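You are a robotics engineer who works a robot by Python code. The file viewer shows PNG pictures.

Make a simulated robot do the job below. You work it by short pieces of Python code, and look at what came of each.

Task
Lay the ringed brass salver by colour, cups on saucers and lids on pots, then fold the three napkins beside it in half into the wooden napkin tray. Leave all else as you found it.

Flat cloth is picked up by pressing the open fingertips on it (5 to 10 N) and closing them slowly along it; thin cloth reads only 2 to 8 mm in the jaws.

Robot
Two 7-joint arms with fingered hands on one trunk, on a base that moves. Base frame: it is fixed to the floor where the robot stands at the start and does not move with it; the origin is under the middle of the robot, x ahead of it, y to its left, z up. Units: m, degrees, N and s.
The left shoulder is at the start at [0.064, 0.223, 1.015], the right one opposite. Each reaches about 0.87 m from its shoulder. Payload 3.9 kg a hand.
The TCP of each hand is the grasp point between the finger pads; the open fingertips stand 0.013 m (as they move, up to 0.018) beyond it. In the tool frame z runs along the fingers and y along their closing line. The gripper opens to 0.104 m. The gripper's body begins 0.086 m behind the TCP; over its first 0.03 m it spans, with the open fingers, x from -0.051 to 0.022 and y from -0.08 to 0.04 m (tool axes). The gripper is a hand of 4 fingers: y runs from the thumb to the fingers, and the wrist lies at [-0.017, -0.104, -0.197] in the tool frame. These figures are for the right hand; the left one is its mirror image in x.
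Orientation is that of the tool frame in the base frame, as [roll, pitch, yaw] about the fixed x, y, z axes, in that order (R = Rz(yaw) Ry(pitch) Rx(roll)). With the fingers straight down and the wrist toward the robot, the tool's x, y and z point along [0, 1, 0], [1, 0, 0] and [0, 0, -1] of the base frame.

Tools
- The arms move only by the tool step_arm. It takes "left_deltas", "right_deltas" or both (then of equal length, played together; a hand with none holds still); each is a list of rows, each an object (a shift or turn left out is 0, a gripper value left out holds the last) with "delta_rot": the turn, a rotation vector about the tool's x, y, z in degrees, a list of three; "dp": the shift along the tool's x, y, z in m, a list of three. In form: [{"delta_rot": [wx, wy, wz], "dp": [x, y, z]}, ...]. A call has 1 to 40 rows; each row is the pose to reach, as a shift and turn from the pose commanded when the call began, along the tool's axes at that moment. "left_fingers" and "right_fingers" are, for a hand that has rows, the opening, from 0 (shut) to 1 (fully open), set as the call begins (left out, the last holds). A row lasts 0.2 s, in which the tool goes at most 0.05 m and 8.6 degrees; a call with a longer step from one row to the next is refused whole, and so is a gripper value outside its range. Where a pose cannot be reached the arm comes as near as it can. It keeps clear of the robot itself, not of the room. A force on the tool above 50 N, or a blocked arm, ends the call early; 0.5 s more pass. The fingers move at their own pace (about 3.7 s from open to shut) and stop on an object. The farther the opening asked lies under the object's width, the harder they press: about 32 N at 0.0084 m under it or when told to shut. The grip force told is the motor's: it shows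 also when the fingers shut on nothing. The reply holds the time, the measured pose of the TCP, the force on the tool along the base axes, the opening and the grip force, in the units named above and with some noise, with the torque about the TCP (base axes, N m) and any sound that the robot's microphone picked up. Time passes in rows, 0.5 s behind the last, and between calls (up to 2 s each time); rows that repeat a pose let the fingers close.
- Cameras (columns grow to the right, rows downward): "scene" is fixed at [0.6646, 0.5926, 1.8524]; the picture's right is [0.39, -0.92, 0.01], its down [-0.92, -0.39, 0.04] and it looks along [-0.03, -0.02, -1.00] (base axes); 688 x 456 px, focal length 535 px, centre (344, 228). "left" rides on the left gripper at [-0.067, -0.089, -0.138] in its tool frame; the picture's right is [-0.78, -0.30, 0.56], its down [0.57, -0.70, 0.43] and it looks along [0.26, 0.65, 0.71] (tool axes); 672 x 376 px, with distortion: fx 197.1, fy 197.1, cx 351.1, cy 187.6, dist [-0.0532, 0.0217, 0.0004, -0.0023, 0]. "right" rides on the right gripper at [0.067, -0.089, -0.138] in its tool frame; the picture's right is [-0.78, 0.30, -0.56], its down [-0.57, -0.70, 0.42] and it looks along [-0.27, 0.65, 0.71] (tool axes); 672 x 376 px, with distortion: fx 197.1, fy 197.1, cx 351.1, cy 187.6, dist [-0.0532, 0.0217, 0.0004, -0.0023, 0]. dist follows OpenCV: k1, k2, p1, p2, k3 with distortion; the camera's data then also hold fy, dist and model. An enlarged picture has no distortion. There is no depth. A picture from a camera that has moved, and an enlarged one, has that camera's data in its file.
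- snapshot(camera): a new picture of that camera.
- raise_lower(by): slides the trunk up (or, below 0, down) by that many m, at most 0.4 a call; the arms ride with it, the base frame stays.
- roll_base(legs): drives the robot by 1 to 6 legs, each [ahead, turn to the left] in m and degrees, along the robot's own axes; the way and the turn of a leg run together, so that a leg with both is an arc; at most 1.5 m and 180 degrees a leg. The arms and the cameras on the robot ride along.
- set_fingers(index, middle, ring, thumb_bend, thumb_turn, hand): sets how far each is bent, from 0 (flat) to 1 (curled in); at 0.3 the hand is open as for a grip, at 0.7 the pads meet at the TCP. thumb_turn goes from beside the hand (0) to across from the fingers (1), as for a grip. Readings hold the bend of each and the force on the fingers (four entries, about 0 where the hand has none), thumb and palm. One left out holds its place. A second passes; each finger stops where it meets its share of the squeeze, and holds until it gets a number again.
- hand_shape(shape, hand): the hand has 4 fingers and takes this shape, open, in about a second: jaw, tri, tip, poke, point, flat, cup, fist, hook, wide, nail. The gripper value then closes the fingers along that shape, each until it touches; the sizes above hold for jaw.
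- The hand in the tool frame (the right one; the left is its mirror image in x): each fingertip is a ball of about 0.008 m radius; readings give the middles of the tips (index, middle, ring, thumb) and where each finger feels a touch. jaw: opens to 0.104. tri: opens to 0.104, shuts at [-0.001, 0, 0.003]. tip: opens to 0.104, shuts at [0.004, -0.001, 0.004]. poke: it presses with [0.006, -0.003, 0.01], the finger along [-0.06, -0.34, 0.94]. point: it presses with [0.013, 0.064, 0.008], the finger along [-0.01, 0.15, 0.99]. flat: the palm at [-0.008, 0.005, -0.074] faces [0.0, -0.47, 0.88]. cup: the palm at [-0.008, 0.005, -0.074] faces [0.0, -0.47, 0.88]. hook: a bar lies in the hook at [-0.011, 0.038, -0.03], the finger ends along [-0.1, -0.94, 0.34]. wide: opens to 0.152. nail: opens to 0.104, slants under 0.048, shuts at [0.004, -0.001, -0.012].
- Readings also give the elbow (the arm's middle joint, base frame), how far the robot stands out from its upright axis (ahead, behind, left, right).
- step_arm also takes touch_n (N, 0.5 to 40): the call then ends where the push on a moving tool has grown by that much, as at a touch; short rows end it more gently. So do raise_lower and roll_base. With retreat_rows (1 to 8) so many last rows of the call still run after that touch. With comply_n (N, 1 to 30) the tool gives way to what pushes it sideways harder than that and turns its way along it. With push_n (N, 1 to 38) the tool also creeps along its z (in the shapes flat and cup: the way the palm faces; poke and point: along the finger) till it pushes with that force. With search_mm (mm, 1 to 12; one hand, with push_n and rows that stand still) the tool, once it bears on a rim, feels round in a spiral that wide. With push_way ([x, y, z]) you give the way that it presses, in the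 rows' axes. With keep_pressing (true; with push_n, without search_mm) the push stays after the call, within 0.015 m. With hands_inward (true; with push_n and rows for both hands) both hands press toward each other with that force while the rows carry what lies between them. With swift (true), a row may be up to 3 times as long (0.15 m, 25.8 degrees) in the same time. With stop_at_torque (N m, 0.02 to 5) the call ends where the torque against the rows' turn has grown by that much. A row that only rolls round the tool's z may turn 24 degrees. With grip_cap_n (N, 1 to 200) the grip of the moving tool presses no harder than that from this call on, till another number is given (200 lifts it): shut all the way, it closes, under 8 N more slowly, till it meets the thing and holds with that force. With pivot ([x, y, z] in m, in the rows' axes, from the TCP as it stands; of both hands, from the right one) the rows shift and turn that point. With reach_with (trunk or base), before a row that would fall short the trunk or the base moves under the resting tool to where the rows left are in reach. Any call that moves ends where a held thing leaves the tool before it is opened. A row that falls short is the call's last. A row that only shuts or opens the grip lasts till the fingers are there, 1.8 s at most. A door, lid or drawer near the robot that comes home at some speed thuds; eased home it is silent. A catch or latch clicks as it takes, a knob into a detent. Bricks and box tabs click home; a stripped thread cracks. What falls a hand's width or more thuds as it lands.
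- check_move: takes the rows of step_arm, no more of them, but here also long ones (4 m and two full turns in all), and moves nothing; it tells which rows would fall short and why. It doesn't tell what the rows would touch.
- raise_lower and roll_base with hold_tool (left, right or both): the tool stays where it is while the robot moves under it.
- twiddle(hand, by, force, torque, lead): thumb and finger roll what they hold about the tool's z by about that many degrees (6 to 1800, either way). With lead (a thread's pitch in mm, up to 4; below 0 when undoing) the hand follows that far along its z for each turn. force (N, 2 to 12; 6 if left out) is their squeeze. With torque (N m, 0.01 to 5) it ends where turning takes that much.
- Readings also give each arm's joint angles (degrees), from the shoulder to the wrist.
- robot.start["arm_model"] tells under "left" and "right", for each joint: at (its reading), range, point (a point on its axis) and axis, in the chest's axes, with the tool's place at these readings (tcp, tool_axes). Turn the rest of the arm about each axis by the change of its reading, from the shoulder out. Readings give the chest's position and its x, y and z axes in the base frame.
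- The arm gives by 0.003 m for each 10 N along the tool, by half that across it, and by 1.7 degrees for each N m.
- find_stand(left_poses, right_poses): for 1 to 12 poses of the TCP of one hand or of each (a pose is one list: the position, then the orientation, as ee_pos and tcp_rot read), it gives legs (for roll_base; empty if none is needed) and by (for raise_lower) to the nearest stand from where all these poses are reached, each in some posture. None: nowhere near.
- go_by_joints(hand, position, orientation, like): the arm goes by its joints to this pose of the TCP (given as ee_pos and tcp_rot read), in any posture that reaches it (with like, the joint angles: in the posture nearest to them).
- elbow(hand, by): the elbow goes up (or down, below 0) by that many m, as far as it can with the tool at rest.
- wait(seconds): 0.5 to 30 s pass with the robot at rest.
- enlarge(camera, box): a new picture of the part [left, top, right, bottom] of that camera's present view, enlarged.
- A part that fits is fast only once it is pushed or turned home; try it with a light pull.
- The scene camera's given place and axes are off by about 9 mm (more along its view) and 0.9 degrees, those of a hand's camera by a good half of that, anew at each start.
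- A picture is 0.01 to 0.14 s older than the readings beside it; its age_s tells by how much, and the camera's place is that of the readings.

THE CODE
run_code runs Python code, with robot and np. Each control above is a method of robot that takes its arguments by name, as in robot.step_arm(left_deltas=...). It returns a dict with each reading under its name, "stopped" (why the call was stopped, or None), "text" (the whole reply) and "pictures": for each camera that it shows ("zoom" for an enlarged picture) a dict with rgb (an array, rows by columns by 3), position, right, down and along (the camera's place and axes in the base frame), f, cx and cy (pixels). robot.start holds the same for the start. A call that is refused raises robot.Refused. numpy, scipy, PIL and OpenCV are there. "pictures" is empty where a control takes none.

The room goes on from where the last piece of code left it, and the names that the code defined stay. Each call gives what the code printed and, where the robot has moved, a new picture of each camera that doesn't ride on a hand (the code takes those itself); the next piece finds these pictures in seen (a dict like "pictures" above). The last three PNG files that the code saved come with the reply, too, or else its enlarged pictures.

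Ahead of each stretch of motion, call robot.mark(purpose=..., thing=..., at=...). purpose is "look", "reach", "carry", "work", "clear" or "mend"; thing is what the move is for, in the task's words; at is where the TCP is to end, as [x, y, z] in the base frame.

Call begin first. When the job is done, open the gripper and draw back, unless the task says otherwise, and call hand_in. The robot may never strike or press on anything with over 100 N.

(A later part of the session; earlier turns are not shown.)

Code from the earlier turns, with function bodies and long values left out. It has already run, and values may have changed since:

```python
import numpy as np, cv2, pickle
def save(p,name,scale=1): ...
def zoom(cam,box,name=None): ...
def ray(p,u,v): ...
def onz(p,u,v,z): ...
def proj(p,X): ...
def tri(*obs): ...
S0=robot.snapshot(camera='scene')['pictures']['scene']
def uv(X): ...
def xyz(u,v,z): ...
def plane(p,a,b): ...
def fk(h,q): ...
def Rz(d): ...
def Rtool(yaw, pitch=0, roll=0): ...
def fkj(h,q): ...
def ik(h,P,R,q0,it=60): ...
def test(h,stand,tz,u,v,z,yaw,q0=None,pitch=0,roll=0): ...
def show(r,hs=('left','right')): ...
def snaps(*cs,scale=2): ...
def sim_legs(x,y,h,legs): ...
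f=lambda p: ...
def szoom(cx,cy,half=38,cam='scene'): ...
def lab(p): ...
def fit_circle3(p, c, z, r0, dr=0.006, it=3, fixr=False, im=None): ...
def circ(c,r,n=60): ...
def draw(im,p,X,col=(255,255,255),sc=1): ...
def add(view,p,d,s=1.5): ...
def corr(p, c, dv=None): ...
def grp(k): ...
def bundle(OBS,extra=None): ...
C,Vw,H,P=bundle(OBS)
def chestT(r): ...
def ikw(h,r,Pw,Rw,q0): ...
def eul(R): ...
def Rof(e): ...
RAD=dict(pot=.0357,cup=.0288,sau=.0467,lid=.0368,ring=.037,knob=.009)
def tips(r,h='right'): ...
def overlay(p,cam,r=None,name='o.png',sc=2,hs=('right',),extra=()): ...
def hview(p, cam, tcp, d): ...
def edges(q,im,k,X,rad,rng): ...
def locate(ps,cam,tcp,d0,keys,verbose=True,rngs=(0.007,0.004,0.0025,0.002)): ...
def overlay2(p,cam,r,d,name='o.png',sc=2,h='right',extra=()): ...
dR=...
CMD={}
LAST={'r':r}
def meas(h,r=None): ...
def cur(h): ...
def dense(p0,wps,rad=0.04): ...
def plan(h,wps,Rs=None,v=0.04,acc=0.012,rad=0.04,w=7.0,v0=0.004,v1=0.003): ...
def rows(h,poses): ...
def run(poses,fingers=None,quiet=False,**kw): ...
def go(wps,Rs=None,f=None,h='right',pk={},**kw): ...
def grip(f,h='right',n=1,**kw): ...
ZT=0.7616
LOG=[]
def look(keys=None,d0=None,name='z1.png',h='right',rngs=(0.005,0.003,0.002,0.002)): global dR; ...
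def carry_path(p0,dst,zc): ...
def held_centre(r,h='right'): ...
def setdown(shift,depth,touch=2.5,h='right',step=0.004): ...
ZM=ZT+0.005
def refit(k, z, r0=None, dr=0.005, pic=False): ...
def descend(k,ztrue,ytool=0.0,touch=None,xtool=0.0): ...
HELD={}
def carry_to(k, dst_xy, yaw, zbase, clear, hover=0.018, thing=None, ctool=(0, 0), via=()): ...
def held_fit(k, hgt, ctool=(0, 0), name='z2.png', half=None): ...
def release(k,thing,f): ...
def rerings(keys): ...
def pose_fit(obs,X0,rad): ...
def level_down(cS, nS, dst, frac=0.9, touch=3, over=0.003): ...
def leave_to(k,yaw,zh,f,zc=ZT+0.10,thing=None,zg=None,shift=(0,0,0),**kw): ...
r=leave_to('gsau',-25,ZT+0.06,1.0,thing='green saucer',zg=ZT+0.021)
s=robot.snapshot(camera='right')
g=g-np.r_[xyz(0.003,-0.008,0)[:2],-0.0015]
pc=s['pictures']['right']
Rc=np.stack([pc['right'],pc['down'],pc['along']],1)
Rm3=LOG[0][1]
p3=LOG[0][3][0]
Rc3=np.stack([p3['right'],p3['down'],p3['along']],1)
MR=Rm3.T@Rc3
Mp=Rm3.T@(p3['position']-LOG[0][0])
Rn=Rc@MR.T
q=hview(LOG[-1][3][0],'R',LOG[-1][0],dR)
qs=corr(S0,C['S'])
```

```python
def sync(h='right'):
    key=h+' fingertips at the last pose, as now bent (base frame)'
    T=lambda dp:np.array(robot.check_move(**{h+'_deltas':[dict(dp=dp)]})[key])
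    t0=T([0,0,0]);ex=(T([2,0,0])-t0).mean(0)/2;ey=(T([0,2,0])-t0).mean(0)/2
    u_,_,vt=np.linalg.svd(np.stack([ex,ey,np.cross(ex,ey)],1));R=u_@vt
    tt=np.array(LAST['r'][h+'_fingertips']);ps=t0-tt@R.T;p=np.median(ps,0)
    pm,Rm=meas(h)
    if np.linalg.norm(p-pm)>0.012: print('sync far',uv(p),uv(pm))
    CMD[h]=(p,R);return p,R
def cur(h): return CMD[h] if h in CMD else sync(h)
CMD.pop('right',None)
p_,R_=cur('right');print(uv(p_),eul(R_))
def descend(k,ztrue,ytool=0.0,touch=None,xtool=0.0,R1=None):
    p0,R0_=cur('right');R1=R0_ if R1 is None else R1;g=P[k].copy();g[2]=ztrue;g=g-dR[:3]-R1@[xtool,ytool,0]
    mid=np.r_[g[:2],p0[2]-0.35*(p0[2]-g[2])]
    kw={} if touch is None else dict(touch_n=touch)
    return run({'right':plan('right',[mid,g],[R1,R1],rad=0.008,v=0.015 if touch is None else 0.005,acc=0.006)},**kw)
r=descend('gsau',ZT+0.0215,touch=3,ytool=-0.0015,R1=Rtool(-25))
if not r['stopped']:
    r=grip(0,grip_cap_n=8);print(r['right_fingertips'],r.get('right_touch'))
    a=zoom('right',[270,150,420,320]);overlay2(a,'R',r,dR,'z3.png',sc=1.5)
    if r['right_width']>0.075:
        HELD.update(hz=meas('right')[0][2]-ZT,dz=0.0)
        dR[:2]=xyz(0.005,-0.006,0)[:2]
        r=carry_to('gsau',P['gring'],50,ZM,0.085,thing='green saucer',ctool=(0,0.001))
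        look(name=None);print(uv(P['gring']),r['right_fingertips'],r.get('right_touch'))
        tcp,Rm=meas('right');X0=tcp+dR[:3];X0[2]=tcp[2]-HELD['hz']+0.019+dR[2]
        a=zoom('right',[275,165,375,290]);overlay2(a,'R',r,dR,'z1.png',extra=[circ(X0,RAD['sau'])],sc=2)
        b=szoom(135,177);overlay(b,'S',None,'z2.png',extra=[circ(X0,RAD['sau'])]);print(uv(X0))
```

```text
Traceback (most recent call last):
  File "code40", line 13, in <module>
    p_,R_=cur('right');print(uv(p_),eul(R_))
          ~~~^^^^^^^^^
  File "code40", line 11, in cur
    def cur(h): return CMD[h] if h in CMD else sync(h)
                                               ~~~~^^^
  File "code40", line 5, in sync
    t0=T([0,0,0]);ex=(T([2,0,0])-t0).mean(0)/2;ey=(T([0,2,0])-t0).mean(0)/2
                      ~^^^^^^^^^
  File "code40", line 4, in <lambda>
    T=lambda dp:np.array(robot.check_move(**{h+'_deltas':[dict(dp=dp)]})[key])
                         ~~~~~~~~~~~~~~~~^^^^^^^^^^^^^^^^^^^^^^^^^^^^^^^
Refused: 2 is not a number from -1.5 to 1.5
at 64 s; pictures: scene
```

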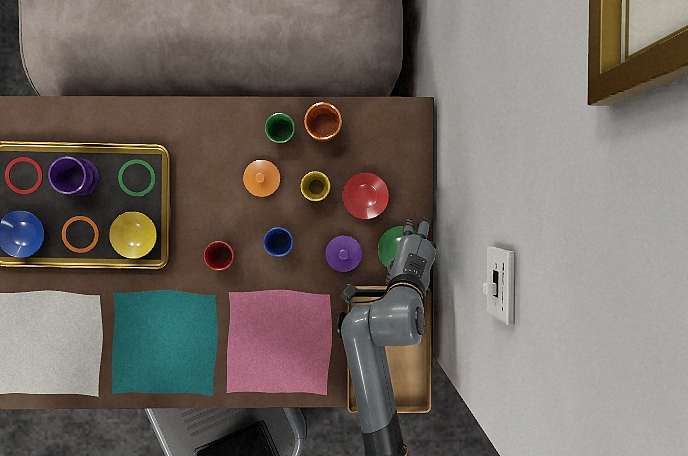

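```python
import time
def sync(h='right'):
    key=h+' fingertips at the last pose, as now bent (base frame)'
    T=lambda dp:np.array(robot.check_move(**{h+'_deltas':[dict(dp=dp)]})[key])
    t0=T([0,0,0]);ex=(T([0.8,0,0])-t0).mean(0)/0.8;ey=(T([0,0.8,0])-t0).mean(0)/0.8
    u_,_,vt=np.linalg.svd(np.stack([ex,ey,np.cross(ex,ey)],1));R=u_@vt
    tt=np.array(LAST['r'][h+'_fingertips']);ps=t0-tt@R.T;p=np.median(ps,0)
    pm,Rm=meas(h)
    if np.linalg.norm(p-pm)>0.012: print('sync far',uv(p),uv(pm))
    CMD[h]=(p,R);return p,R
CMD.pop('right',None)
t_=time.time();p_,R_=cur('right');print(uv(p_),eul(R_),time.time()-t_)
def descend(k,ztrue,ytool=0.0,touch=None,xtool=0.0,R1=None):
    p0,R0_=cur('right');R1=R0_ if R1 is None else R1;g=P[k].copy();g[2]=ztrue;g=g-dR[:3]-R1@[xtool,ytool,0]
    mid=np.r_[g[:2],p0[2]-0.35*(p0[2]-g[2])]
    kw={} if touch is None else dict(touch_n=touch)
    return run({'right':plan('right',[mid,g],[R1,R1],rad=0.008,v=0.015 if touch is None else 0.005,acc=0.006)},**kw)
assert np.linalg.norm(p_-meas('right')[0])<0.003
r=descend('gsau',ZT+0.0215,touch=3,ytool=-0.0015,R1=Rtool(-25))
if not r['stopped']:
    r=grip(0,grip_cap_n=8);print(r['right_fingertips'],r.get('right_touch'))
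    a=zoom('right',[270,150,420,320]);overlay2(a,'R',r,dR,'z3.png',sc=1.5)
    if r['right_width']>0.075:
        HELD.update(hz=meas('right')[0][2]-ZT,dz=0.0)
        dR[:2]=xyz(0.005,-0.006,0)[:2]
        r=carry_to('gsau',P['gring'],50,ZM,0.085,thing='green saucer',ctool=(0,0.001))
        look(name=None);print(uv(P['gring']),r['right_fingertips'],r.get('right_touch'))
        tcp,Rm=meas('right');X0=tcp+dR[:3];X0[2]=tcp[2]-HELD['hz']+0.019+dR[2]
        a=zoom('right',[275,165,375,290]);overlay2(a,'R',r,dR,'z1.png',extra=[circ(X0,RAD['sau'])],sc=2)
        b=szoom(135,177);overlay(b,'S',None,'z2.png',extra=[circ(X0,RAD['sau'])]);print(uv(X0))
```

```text
[-0.1577  0.7695  0.8281] [-179.62409846611664, 0.5906772460002121, 88.06833501973392] 0.867011308670044
stopped None t 66.4 base [-0.0551, 0.6591, 46.2] chest [-0.0572, 0.6622, 1.1329]
right uvz [-0.1554  0.7702  0.7821] rot [179.9, -0.2, 88.2] F [0.0, 0.3, -0.2] w 0.0989 grip 0.0 ff [0.1, 0.0, 0.0, 0.0, 0.0, 0.1] 
   q [-33.5, 44.3, 28.4, 108.5, 31.5, -60.7, 38.3] elbow [-0.22  0.32  0.96]
  >> ["right joints allow a turn about the tool's z of: [90.0, -200.0]"]
stopped None t 67.9 base [-0.0551, 0.6591, 46.2] chest [-0.0573, 0.6622, 1.1329]
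right uvz [-0.1553  0.7701  0.7823] rot [179.9, -0.2, 88.2] F [0.0, 0.0, -0.2] w 0.087 grip 7.9 ff [3.4, 3.2, 0.1, 0.0, 6.9, 0.0] 
   q [-33.5, 44.3, 28.4, 108.5, 31.5, -60.7, 38.3] elbow [-0.22  0.32  0.96]
  >> ["right joints allow a turn about the tool's z of: [90.0, -200.0]"]
[[0.0115, 0.0506, 0.0043], [-0.0112, 0.0504, 0.0049], [-0.0299, -0.0069, -0.0601], [-0.0004, -0.0517, 0.003]] [[0.0093, 0.0459, 0.0004], [-0.0111, 0.0464, 0.0003], None, [-0.0016, -0.0452, 0.0034]]
stopped None t 72.8 base [-0.0551, 0.6591, 46.2] chest [-0.0572, 0.6625, 1.1335]
right uvz [-0.6912  0.9118  0.8049] rot [179.9, 0.2, 163.0] F [0.2, 0.4, -0.6] w 0.087 grip 7.8 ff [3.4, 2.9, 0.0, 0.1, 6.7, 0.0] 
   q [34.4, 43.3, -32.0, 88.8, 50.6, -60.0, 5.7] elbow [-0.37  0.59  0.97]
  >> ["right joints allow a turn about the tool's z of: [140.0, -70.0]"]
offset uvz [ 0.0104 -0.0071 -0.0041] rot [ 4.52  1.85 -0.12] [('gring', 16, 0.62), ('oring', 35, 0.74), ('ysau', 72, 0.62), ('gring', 18, 0.5), ('ysau', 32, 0.81)]
[-0.6868  0.9062  0.7707] [[0.0115, 0.0506, 0.0043], [-0.0102, 0.0507, 0.0043], [-0.0299, -0.0054, -0.0632], [-0.0004, -0.0517, 0.003]] [[0.0092, 0.0466, 0.0001], [-0.0111, 0.0458, -0.001], None, [-0.0005, -0.0455, 0.0029]]
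[-0.6807  0.9048  0.7991]
at 73 s; pictures: scene, z3.png, z1.png, z2.png
```

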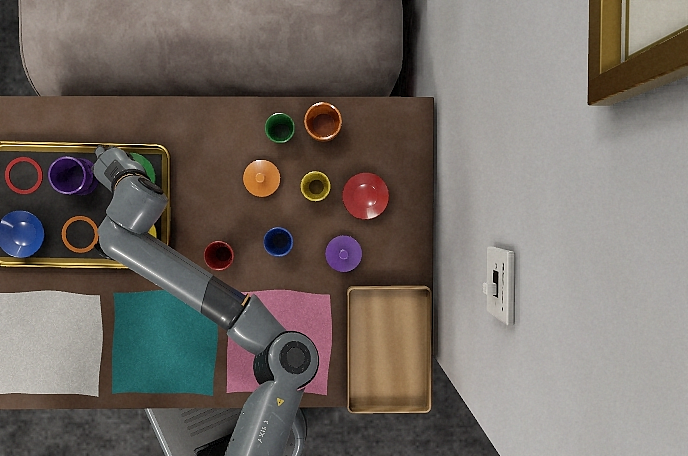

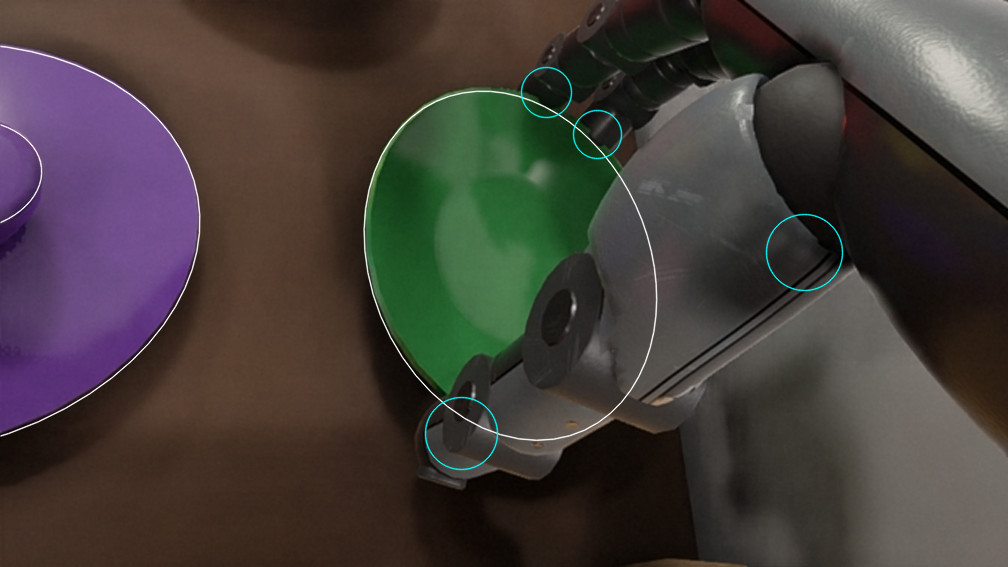

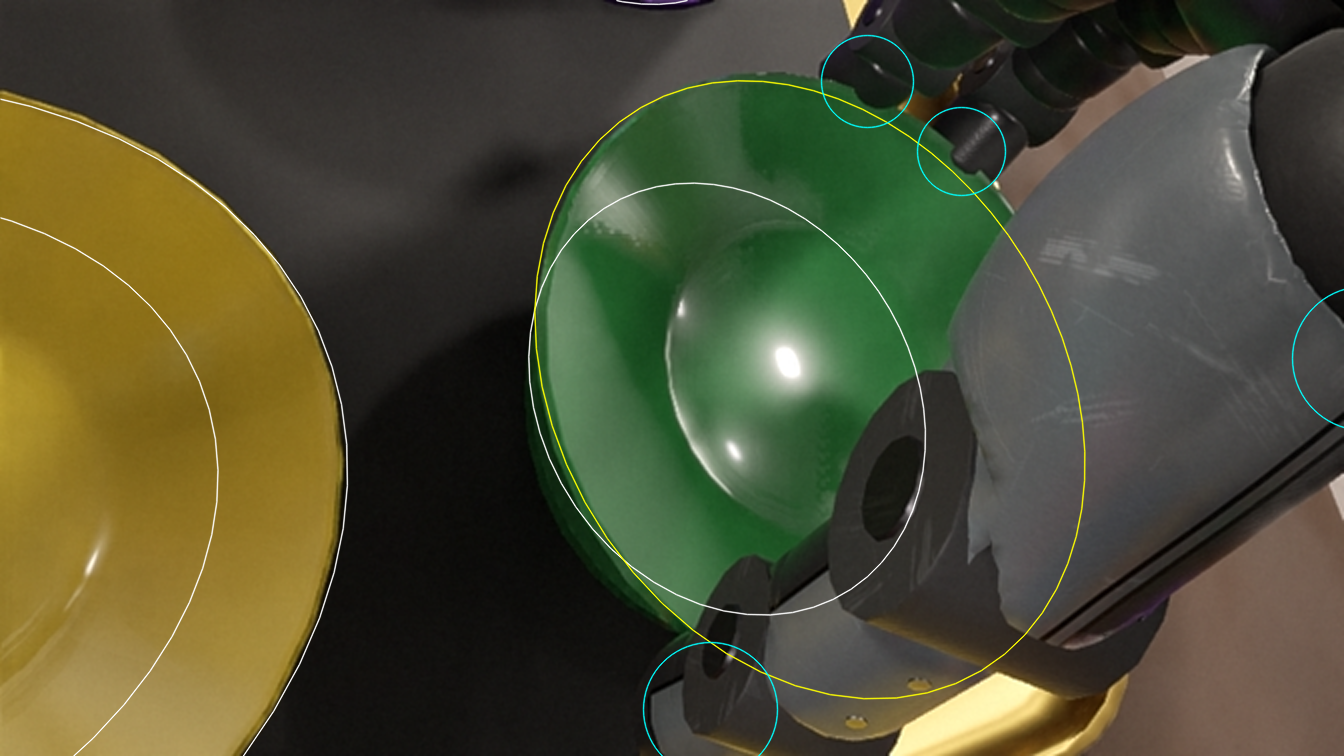

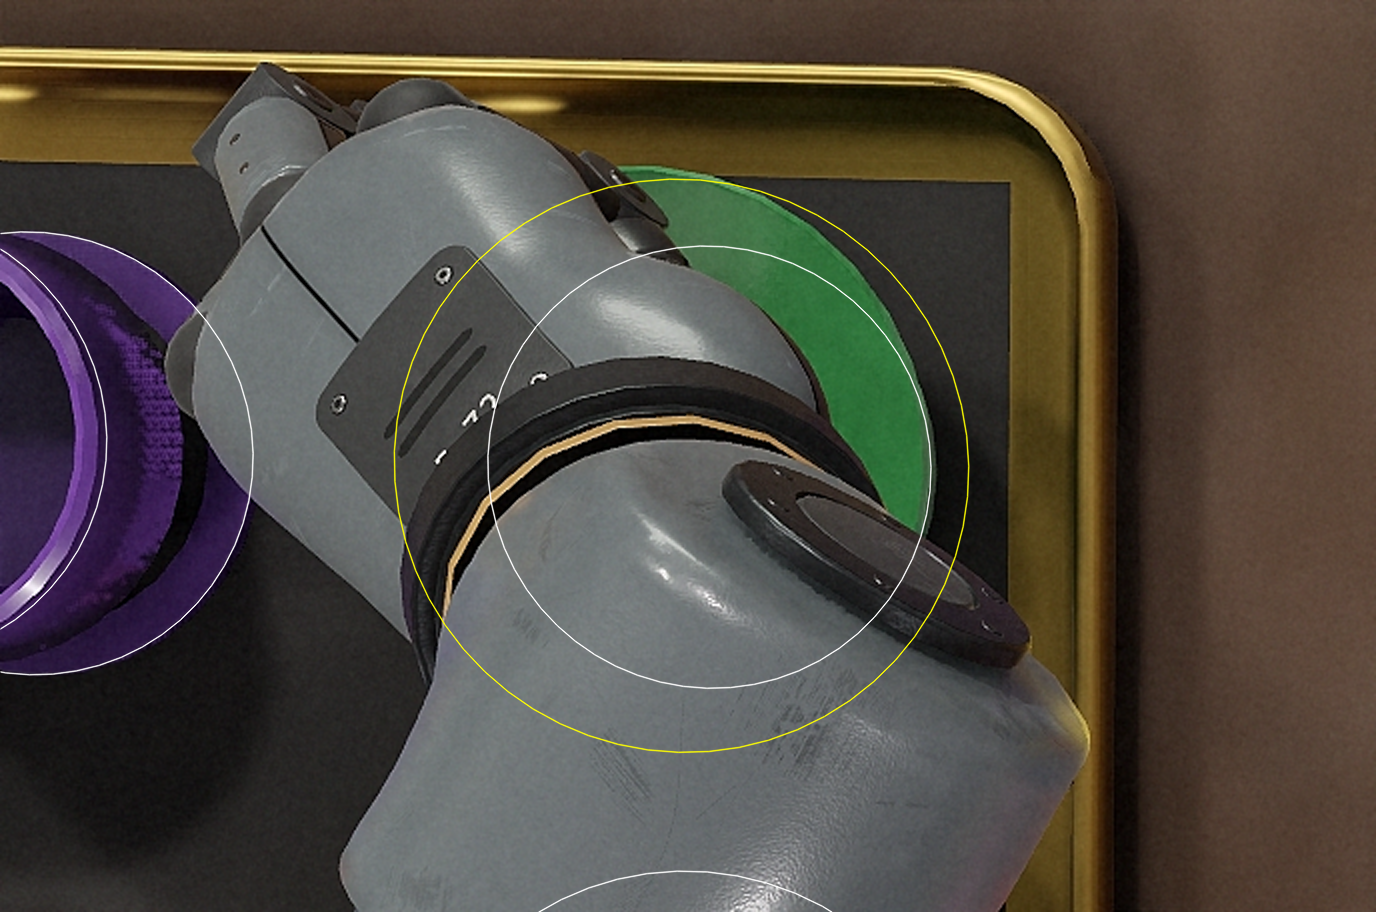

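```python
dR=np.r_[xyz(0.005,-0.006,-0.001),0,0,0]
r=setdown(xyz(-0.0005,-0.0005,0),0.022,touch=2.5);print(r['right_fingertips'],r.get('right_touch'))
print('foot height at stop',meas('right')[0][2]-HELD['hz']-ZT)
if meas('right')[0][2]-HELD['hz']-ZT<0.011:
    r=release('gsau','green saucer',0.95);print(r['right_fingertips'],r['right_force'],r['right_finger forces'])
    P['gsau']=np.r_[P['gring'][:2],ZM+0.019]
    dR[:2]=xyz(0.003,-0.008,0)[:2]
    r=leave_to('rsau',-15,ZT+0.055,1.0,thing='red saucer',zg=ZT+0.021)
    rerings(['oring','rring'])
    for k in ('gsau','ysau','bsau','ppot'):
        P[k],ql=refit(k,P[k][2],pic='z2.png' if k=='gsau' else False);print('   off ring',uv(P[k]-P[k[0]+'ring'])[:2])
    HIDE={'yring','pring','bring','gring'};look();print(r['right_fingertips'])
```

```text
stopped stopped in row 6 (right hand): the force on the tool changed by as much as was asked; the commanded pose now lies on the row's line, as far along as the tool got t 74.5 base [-0.0551, 0.6591, 46.2] chest [-0.0574, 0.6624, 1.1335]
right uvz [-0.6921  0.9114  0.7903] rot [179.9, 0.2, 163.0] F [-0.2, 0.1, 0.0] w 0.0845 grip 8.2 ff [3.6, 2.9, 0.0, 0.0, 6.6, 0.0] 
   q [33.8, 42.4, -32.7, 87.4, 49.8, -58.4, 5.2] elbow [-0.37  0.59  0.97]
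  >> ["right joints allow a turn about the tool's z of: [130.0, -70.0]", "stopped in row 6 (right hand): the force on the tool changed by as much as was asked; the commanded pose now lies on the row's line, as far along as the tool got"]
[[0.0115, 0.0506, 0.0043], [-0.0102, 0.0507, 0.0043], [-0.03, -0.0034, -0.064], [-0.0012, -0.0508, 0.003]] [[0.0096, 0.0467, -0.0011], [-0.0107, 0.0462, -0.0014], None, [-0.0008, -0.0454, 0.001]]
foot height at stop 0.008000000000000007
  >> ["right joints allow a turn about the tool's z of: [130.0, -70.0]"]
[[0.0121, 0.0551, 0.0047], [-0.0109, 0.0572, 0.004], [-0.0303, -0.0076, -0.0549], [0.0009, -0.0585, 0.0017]] [0.0, 0.0, -0.2] [0.0, 0.0, 0.0, 0.1, 0.0, 0.0]
stopped None t 79.6 base [-0.0551, 0.6591, 46.2] chest [-0.0573, 0.6622, 1.134]
right uvz [-0.2293  0.8763  0.8177] rot [-180.0, -0.2, 98.0] F [0.0, -0.5, 0.3] w 0.0954 grip 0.0 ff [0.1, 0.1, 0.0, 0.0, 0.0, 0.0] 
   q [-16.4, 59.5, 14.8, 99.4, 38.9, -61.6, 39.4] elbow [-0.21  0.42  1.  ]
  >> ["right joints allow a turn about the tool's z of: [90.0, -110.0]"]
oring scene [-0.8024  0.7929  0.7707] 0.037 1.0
rring scene [-0.9128  0.9114  0.7707] 0.037 1.0
salver shift [-0.0008  0.0004  0.    ] turn -1.2127256761199472
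gsau scene [-0.6868  0.9064  0.7856] 0.0468 0.93
   off ring [-0.      0.0002]
ysau scene [-0.6908  0.7918  0.7856] 0.0469 0.97
   off ring [-0.0013  0.0014]
bsau scene [-0.9133  0.7944  0.7856] 0.0468 0.73
   off ring [ 0.0022 -0.001 ]
ppot scene [-0.8022  0.9088  0.8188] 0.0359 1.0
   off ring [-0.0023  0.    ]
offset uvz [ 0.0027 -0.0086 -0.0002] rot [ 0.01 -0.04 -0.18] [('olid', 28, 1.0), ('plid', 31, 1.0), ('rsau', 48, 0.73), ('ycup', 33, 0.97), ('plid', 27, 1.0), ('rsau', 49, 0.76)]
[[0.0121, 0.0551, 0.0047], [-0.0107, 0.06, 0.0039], [-0.0308, -0.0068, -0.0537], [-0.0005, -0.0598, 0.001]]
at 80 s; pictures: scene, z2.png, z1.png
```

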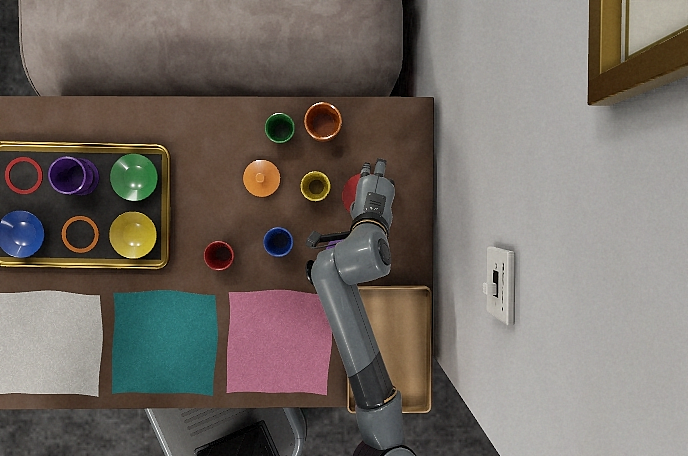

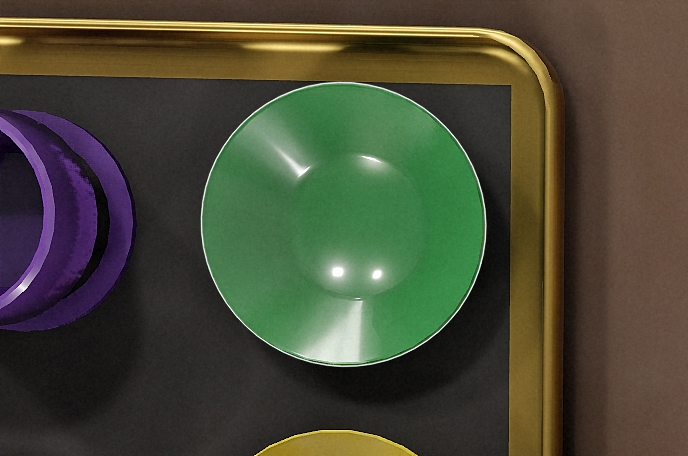

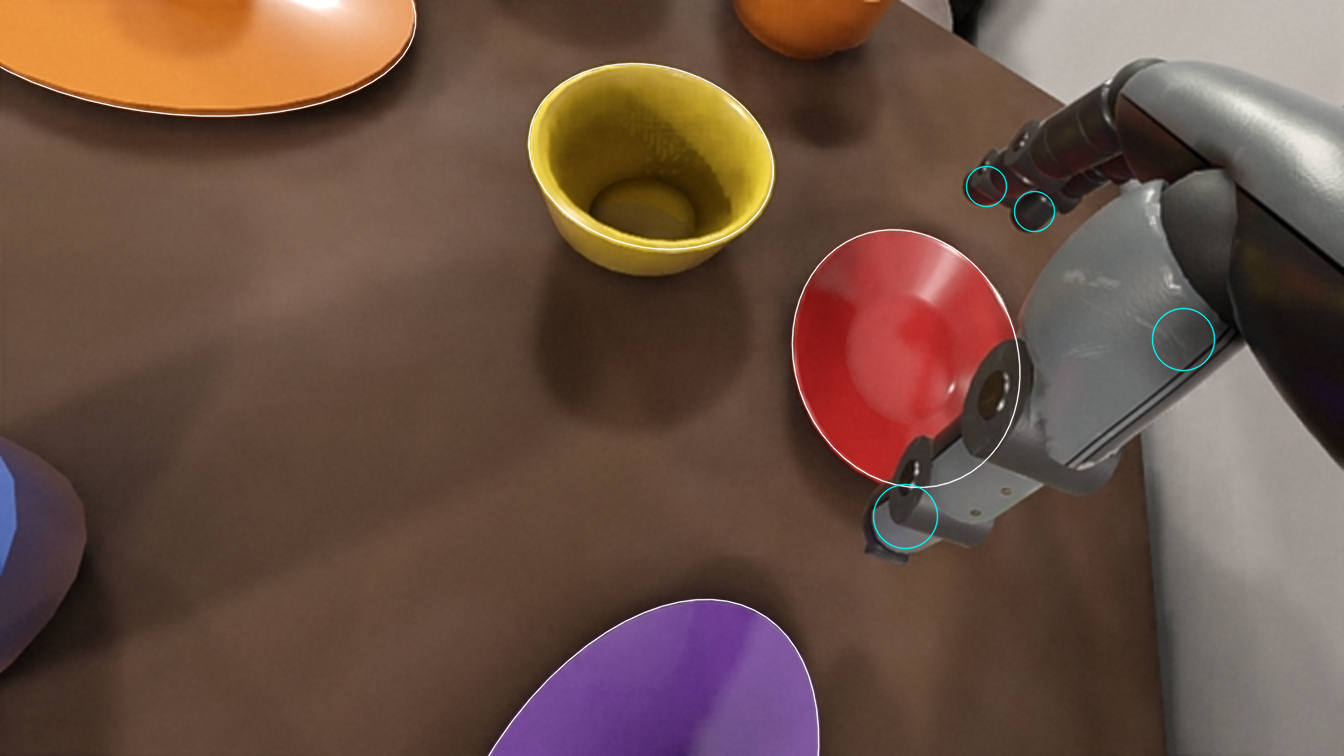

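```python
r=descend('rsau',ZT+0.021,touch=3,ytool=-0.0015,R1=Rtool(-15))
if not r['stopped']:
    r=grip(0,grip_cap_n=8);print(r['right_fingertips'],r.get('right_touch'))
    if r['right_width']>0.075:
        HELD.update(hz=meas('right')[0][2]-ZT,dz=0.0)
        dR=np.r_[xyz(0.005,-0.005,-0.001),0,0,0]
        r=carry_to('rsau',P['rring'],45,ZM,0.085,hover=0.02,thing='red saucer',ctool=(0,0.001))
        HIDE.add('rring');look(name=None);print(uv(P['rring']),r['right_fingertips'],r.get('right_touch'))
        tcp,Rm=meas('right');X0=tcp+dR[:3]+Rm@[0,0.001,0];X0[2]=tcp[2]-HELD['hz']+0.019+dR[2]
        a=zoom('right',[275,165,375,290]);overlay2(a,'R',r,dR,'z1.png',extra=[circ(X0,RAD['sau'])],sc=2)
        b=szoom(30,175);overlay(b,'S',None,'z2.png',extra=[circ(X0,RAD['sau'])]);print(uv(X0))
```

```text
stopped None t 84.3 base [-0.0551, 0.6591, 46.2] chest [-0.0574, 0.6621, 1.134]
right uvz [-0.229   0.8786  0.7828] rot [-180.0, -0.1, 98.1] F [-0.1, 0.1, 0.2] w 0.0954 grip 0.0 ff [0.0, 0.0, 0.0, 0.0, 0.1, 0.1] 
   q [-14.9, 57.1, 11.1, 95.7, 36.0, -57.8, 39.4] elbow [-0.21  0.42  0.98]
  >> ["right joints allow a turn about the tool's z of: [130.0, -100.0]"]
stopped None t 85.8 base [-0.0551, 0.6591, 46.2] chest [-0.0576, 0.6622, 1.134]
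right uvz [-0.2291  0.8783  0.7831] rot [-180.0, -0.2, 98.1] F [-0.2, 0.1, 0.7] w 0.089 grip 8.2 ff [3.0, 3.3, 0.0, 0.0, 6.9, 0.1] 
   q [-14.9, 57.1, 11.1, 95.7, 36.1, -57.8, 39.3] elbow [-0.21  0.42  0.98]
  >> ["right joints allow a turn about the tool's z of: [130.0, -100.0]"]
[[0.012, 0.0536, 0.0053], [-0.0109, 0.0503, 0.0035], [-0.0304, -0.0071, -0.0585], [-0.0007, -0.0524, 0.0032]] [[0.0108, 0.0464, -0.0005], [-0.0087, 0.047, 0.0003], None, [0.0002, -0.0453, 0.0021]]
stopped None t 91.2 base [-0.0551, 0.6591, 46.2] chest [-0.0575, 0.6625, 1.1331]
right uvz [-0.9176  0.9163  0.8071] rot [-179.9, -0.1, 158.0] F [0.1, 0.1, -0.5] w 0.0883 grip 8.2 ff [3.3, 2.8, 0.1, 0.0, 6.3, 0.1] 
   q [62.9, 12.0, -46.8, 45.9, 41.4, -52.5, 19.0] elbow [-0.58  0.61  1.02]
  >> ["right joints allow a turn about the tool's z of: [50.0, -20.0]"]
offset uvz [ 0.0047 -0.0052 -0.0017] rot [-0.   -0.8  -0.37] [('bsau', 62, 0.95), ('ppot', 15, 1.0), ('bsau', 31, 1.0), ('ppot', 15, 1.0)]
[-0.9128  0.9115  0.7707] [[0.012, 0.0536, 0.0053], [-0.0107, 0.0493, 0.0041], [-0.0298, -0.0049, -0.0637], [-0.0009, -0.0506, 0.0029]] [[0.0105, 0.0461, -0.0004], [-0.0087, 0.0472, -0.0028], None, [0.0005, -0.0445, 0.003]]
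[-0.9136  0.9118  0.8029]
at 91 s; pictures: scene, z1.png, z2.png
```

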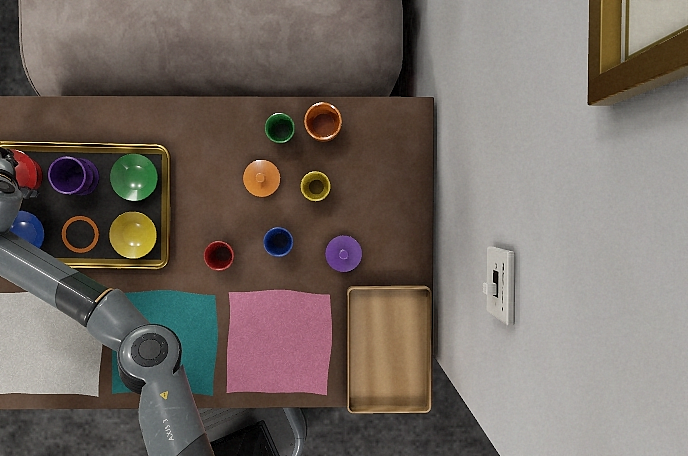

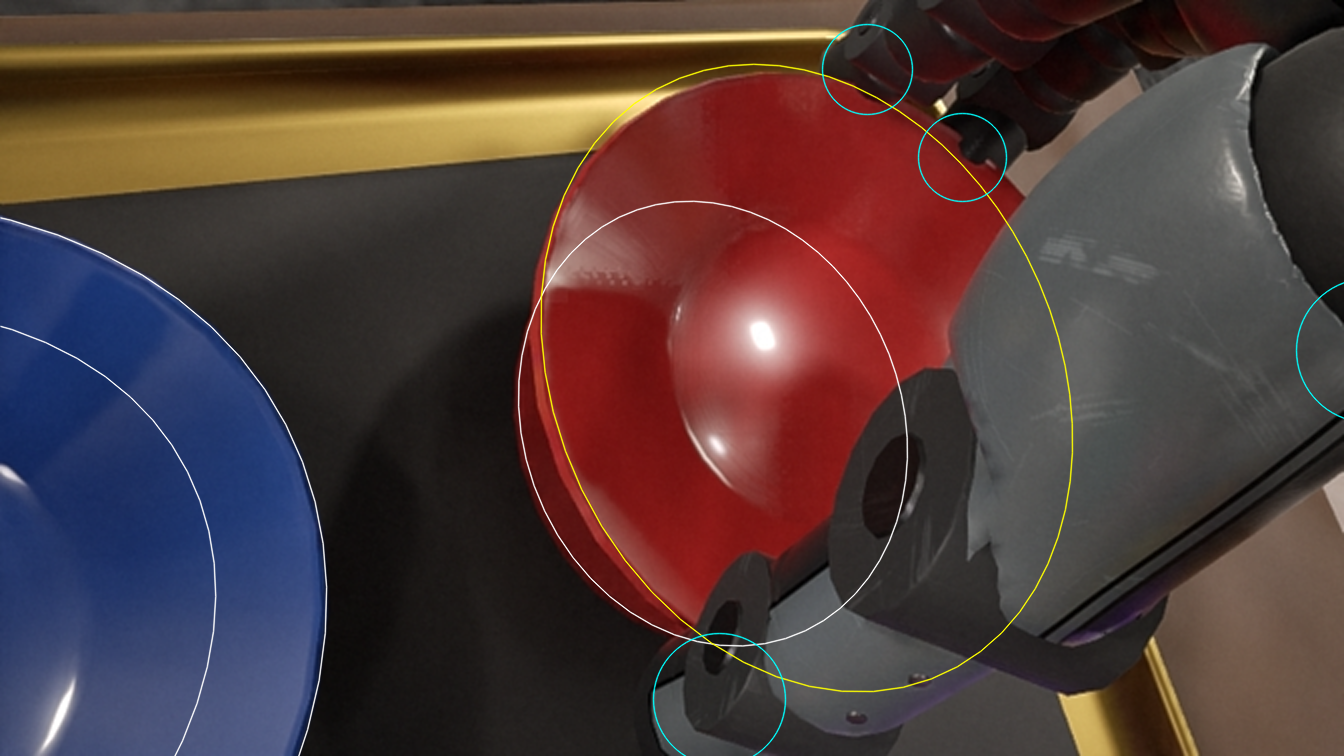

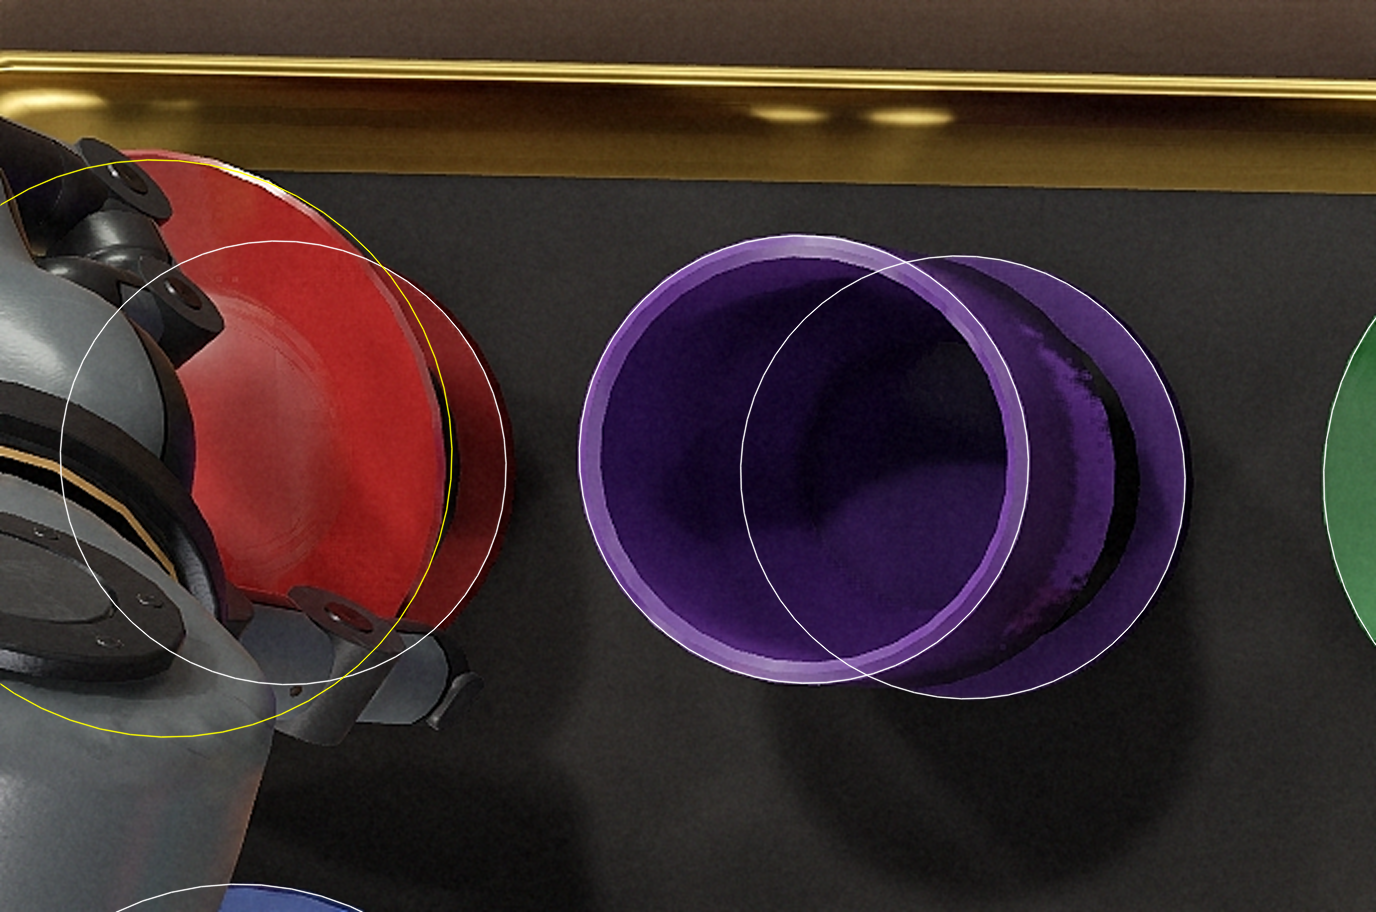

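```python
r=setdown(xyz(0.0008,-0.0008,0),0.024,touch=2.5);fh=meas('right')[0][2]-HELD['hz']-ZT;print('foot',fh,r.get('right_touch'))
assert fh<0.012
r=release('rsau','red saucer',0.95);print(r['right_fingertips'],r['right_force'],r['right_finger forces'])
P['rsau']=np.r_[P['rring'][:2],ZM+0.019]
dR=np.r_[xyz(0.0035,-0.0085,-0.001),0,0,0]
r=leave_to('opot',-10,ZT+0.042,0.95,zc=ZT+0.105,thing='orange pot')
rerings(['oring']) if False else None
P['rsau'],ql=refit('rsau',P['rsau'][2],pic='z2.png');print('   off ring',uv(P['rsau']-P['rring'])[:2]);refit('oring',P['oring'][2])
HIDE={'yring','pring','bring','gring','rring'};look();print(r['right_fingertips'],uv(P['opot']-meas('right')[0]-dR[:3]))
```

```text
stopped stopped in row 6 (right hand): the force on the tool changed by as much as was asked; the commanded pose now lies on the row's line, as far along as the tool got t 93.0 base [-0.0551, 0.6591, 46.2] chest [-0.0577, 0.6621, 1.1331]
right uvz [-0.9165  0.9151  0.7916] rot [-179.9, -0.1, 158.0] F [0.0, 0.2, 1.0] w 0.0886 grip 8.0 ff [3.5, 3.5, 0.1, 0.1, 6.3, 0.0] 
   q [62.3, 11.0, -47.2, 43.7, 41.2, -50.4, 18.5] elbow [-0.58  0.61  1.02]
  >> ["right joints allow a turn about the tool's z of: [40.0, -20.0]", "stopped in row 6 (right hand): the force on the tool changed by as much as was asked; the commanded pose now lies on the row's line, as far along as the tool got"]
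foot 0.008499999999999952 [[0.0112, 0.046, -0.0018], [-0.0088, 0.0469, -0.0028], None, [0.0003, -0.0452, 0.0016]]
  >> ["right joints allow a turn about the tool's z of: [40.0, -20.0]"]
[[0.0114, 0.0516, 0.0058], [-0.0113, 0.0574, 0.0032], [-0.0299, -0.0069, -0.0548], [-0.0011, -0.0574, 0.0016]] [-0.2, 0.0, 0.1] [0.2, 0.0, 0.0, 0.0, 0.1, 0.0]
stopped None t 98.9 base [-0.0551, 0.6591, 46.2] chest [-0.0573, 0.6623, 1.1336]
right uvz [-0.3145  1.0218  0.8054] rot [-179.9, 0.3, 103.1] F [0.2, 0.2, 0.1] w 0.0976 grip 0.0 ff [0.0, 0.0, 0.0, 0.0, 0.1, 0.0] 
   q [24.6, 56.8, -13.8, 65.9, 39.3, -57.1, 33.0] elbow [-0.3   0.57  1.  ]
  >> ["right joints allow a turn about the tool's z of: [70.0, -50.0]"]
rsau scene [-0.9094  0.9106  0.7856] 0.0469 0.78
   off ring [ 0.0034 -0.0008]
oring scene [-0.8024  0.7929  0.7707] 0.037 1.0
offset uvz [ 0.0042 -0.0088  0.0005] rot [-1.29 -0.02 -0.49] [('gcup', 33, 1.0), ('olid', 29, 0.83), ('opot', 15, 0.93), ('gcup', 10, 1.0), ('opot', 15, 0.93)]
[[0.0114, 0.0516, 0.0058], [-0.0113, 0.0574, 0.0032], [-0.0303, -0.0057, -0.0539], [-0.0011, -0.0574, 0.0016]] [-0.0001 -0.0006  0.0079]
at 99 s; pictures: scene, z2.png, z1.png
```

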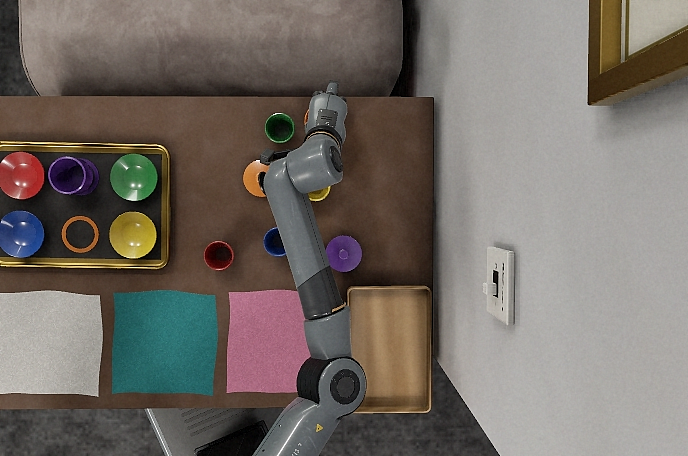

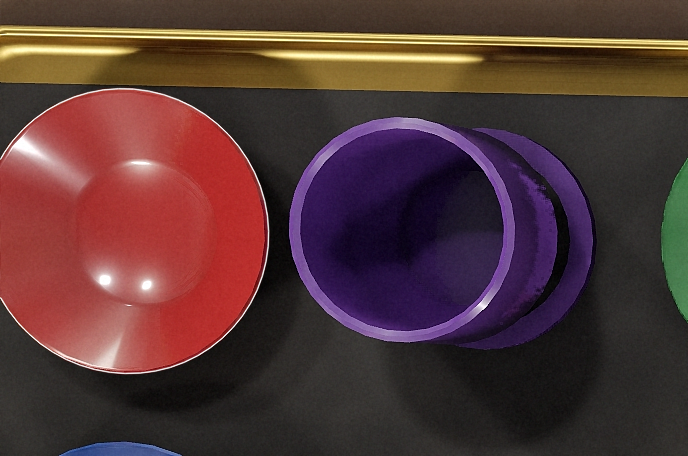

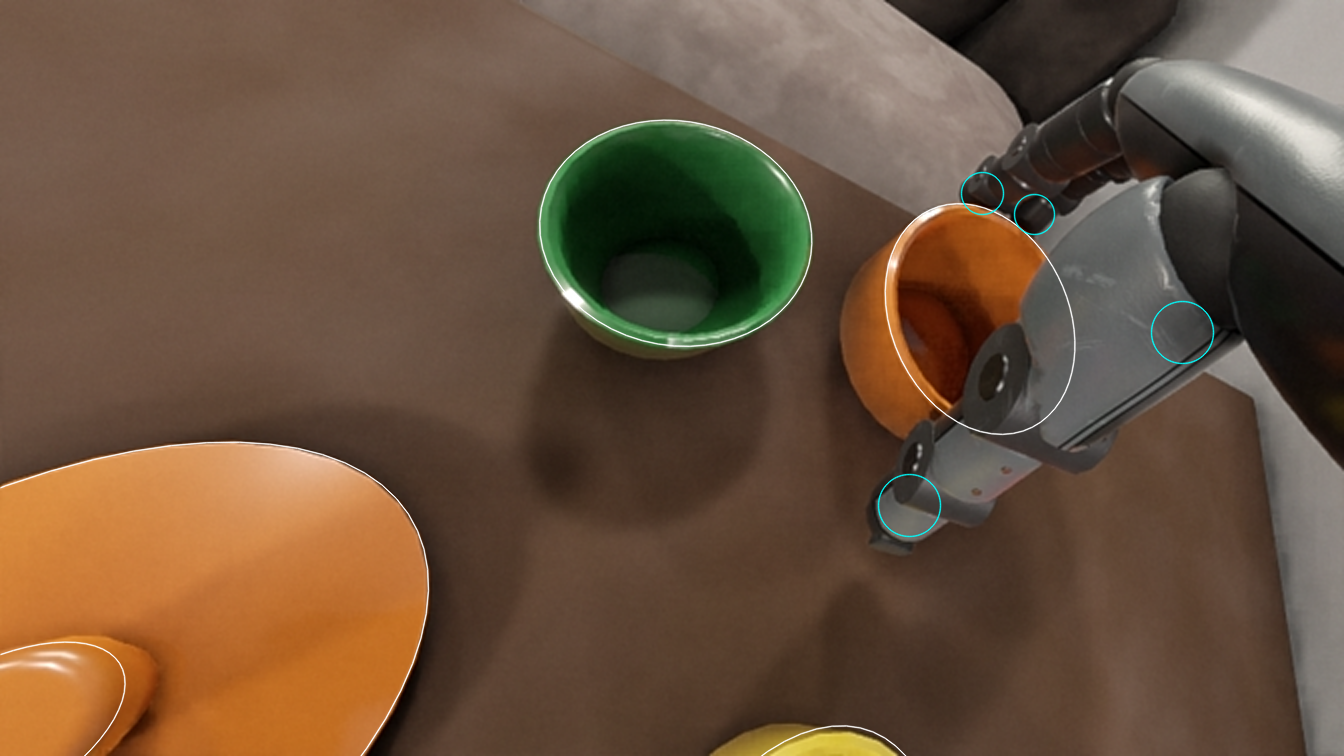

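```python
r=grip(0,grip_cap_n=12);print(r['right_fingertips'],r.get('right_touch'),held_centre(r))
assert r['right_width']>0.06
HELD.update(hz=meas('right')[0][2]-ZT,dz=0.0);hc=held_centre(r)
dR=np.r_[xyz(0.0048,-0.0055,-0.001),0,0,0]
r=carry_to('opot',P['oring'],25,ZM,0.075,hover=0.015,thing='orange pot',ctool=(0,hc[1]*0.8))
HIDE|={'oring'};look(name=None)
tcp,Rm=meas('right');X0=tcp+dR[:3]+Rm@[0,hc[1]*0.8,0];X0[2]=tcp[2]-HELD['hz']+0.0522+dR[2]
a=zoom('right',[275,165,375,290]);overlay2(a,'R',r,dR,'z1.png',extra=[circ(X0,RAD['pot'])],sc=1.5)
b=szoom(70,232);overlay(b,'S',None,'z2.png',extra=[circ(X0,RAD['pot'])],sc=1.5);print(uv(X0),uv(P['oring']))
```

```text
stopped None t 100.8 base [-0.0551, 0.6591, 46.2] chest [-0.0572, 0.6623, 1.1336]
right uvz [-0.3144  1.0218  0.8054] rot [-179.9, 0.3, 103.0] F [0.0, 0.2, 0.0] w 0.0637 grip 12.2 ff [6.2, 5.5, 0.0, 0.0, 11.5, 0.1] 
   q [24.6, 56.7, -13.8, 65.9, 39.3, -57.1, 33.0] elbow [-0.3   0.57  1.  ]
  >> ["right joints allow a turn about the tool's z of: [70.0, -50.0]"]
[[0.0099, 0.0384, 0.0045], [-0.0102, 0.0392, 0.0034], [-0.0301, -0.007, -0.0589], [-0.0001, -0.0418, 0.003]] [[0.0097, 0.0343, 0.0046], [-0.0098, 0.0336, 0.0042], None, [0.0007, -0.0365, 0.0035]] [-0.0017 -0.0009  0.041 ]
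stopped None t 105.5 base [-0.0551, 0.6591, 46.2] chest [-0.0572, 0.6624, 1.1327]
right uvz [-0.8079  0.7992  0.8249] rot [-180.0, -0.2, 138.0] F [0.0, 0.2, -1.0] w 0.0643 grip 12.4 ff [6.0, 5.4, 0.0, 0.0, 11.2, 0.0] 
   q [37.0, 31.3, -46.5, 102.1, 18.7, -79.7, 56.0] elbow [-0.43  0.59  0.94]
  >> ["right joints allow a turn about the tool's z of: [80.0, -140.0]"]
offset uvz [ 0.0043 -0.005  -0.0023] rot [-0.41 -0.07 -0.33] [('bsau', 64, 0.92), ('gsau', 32, 0.69), ('rsau', 50, 0.82), ('ysau', 47, 0.66), ('bsau', 19, 1.0), ('gsau', 32, 0.81), ('olid', 9, 0.89), ('ysau', 47, 0.7)]
[-0.8033  0.7936  0.831 ] [-0.8024  0.7929  0.7707]
at 106 s; pictures: scene, z1.png, z2.png
```

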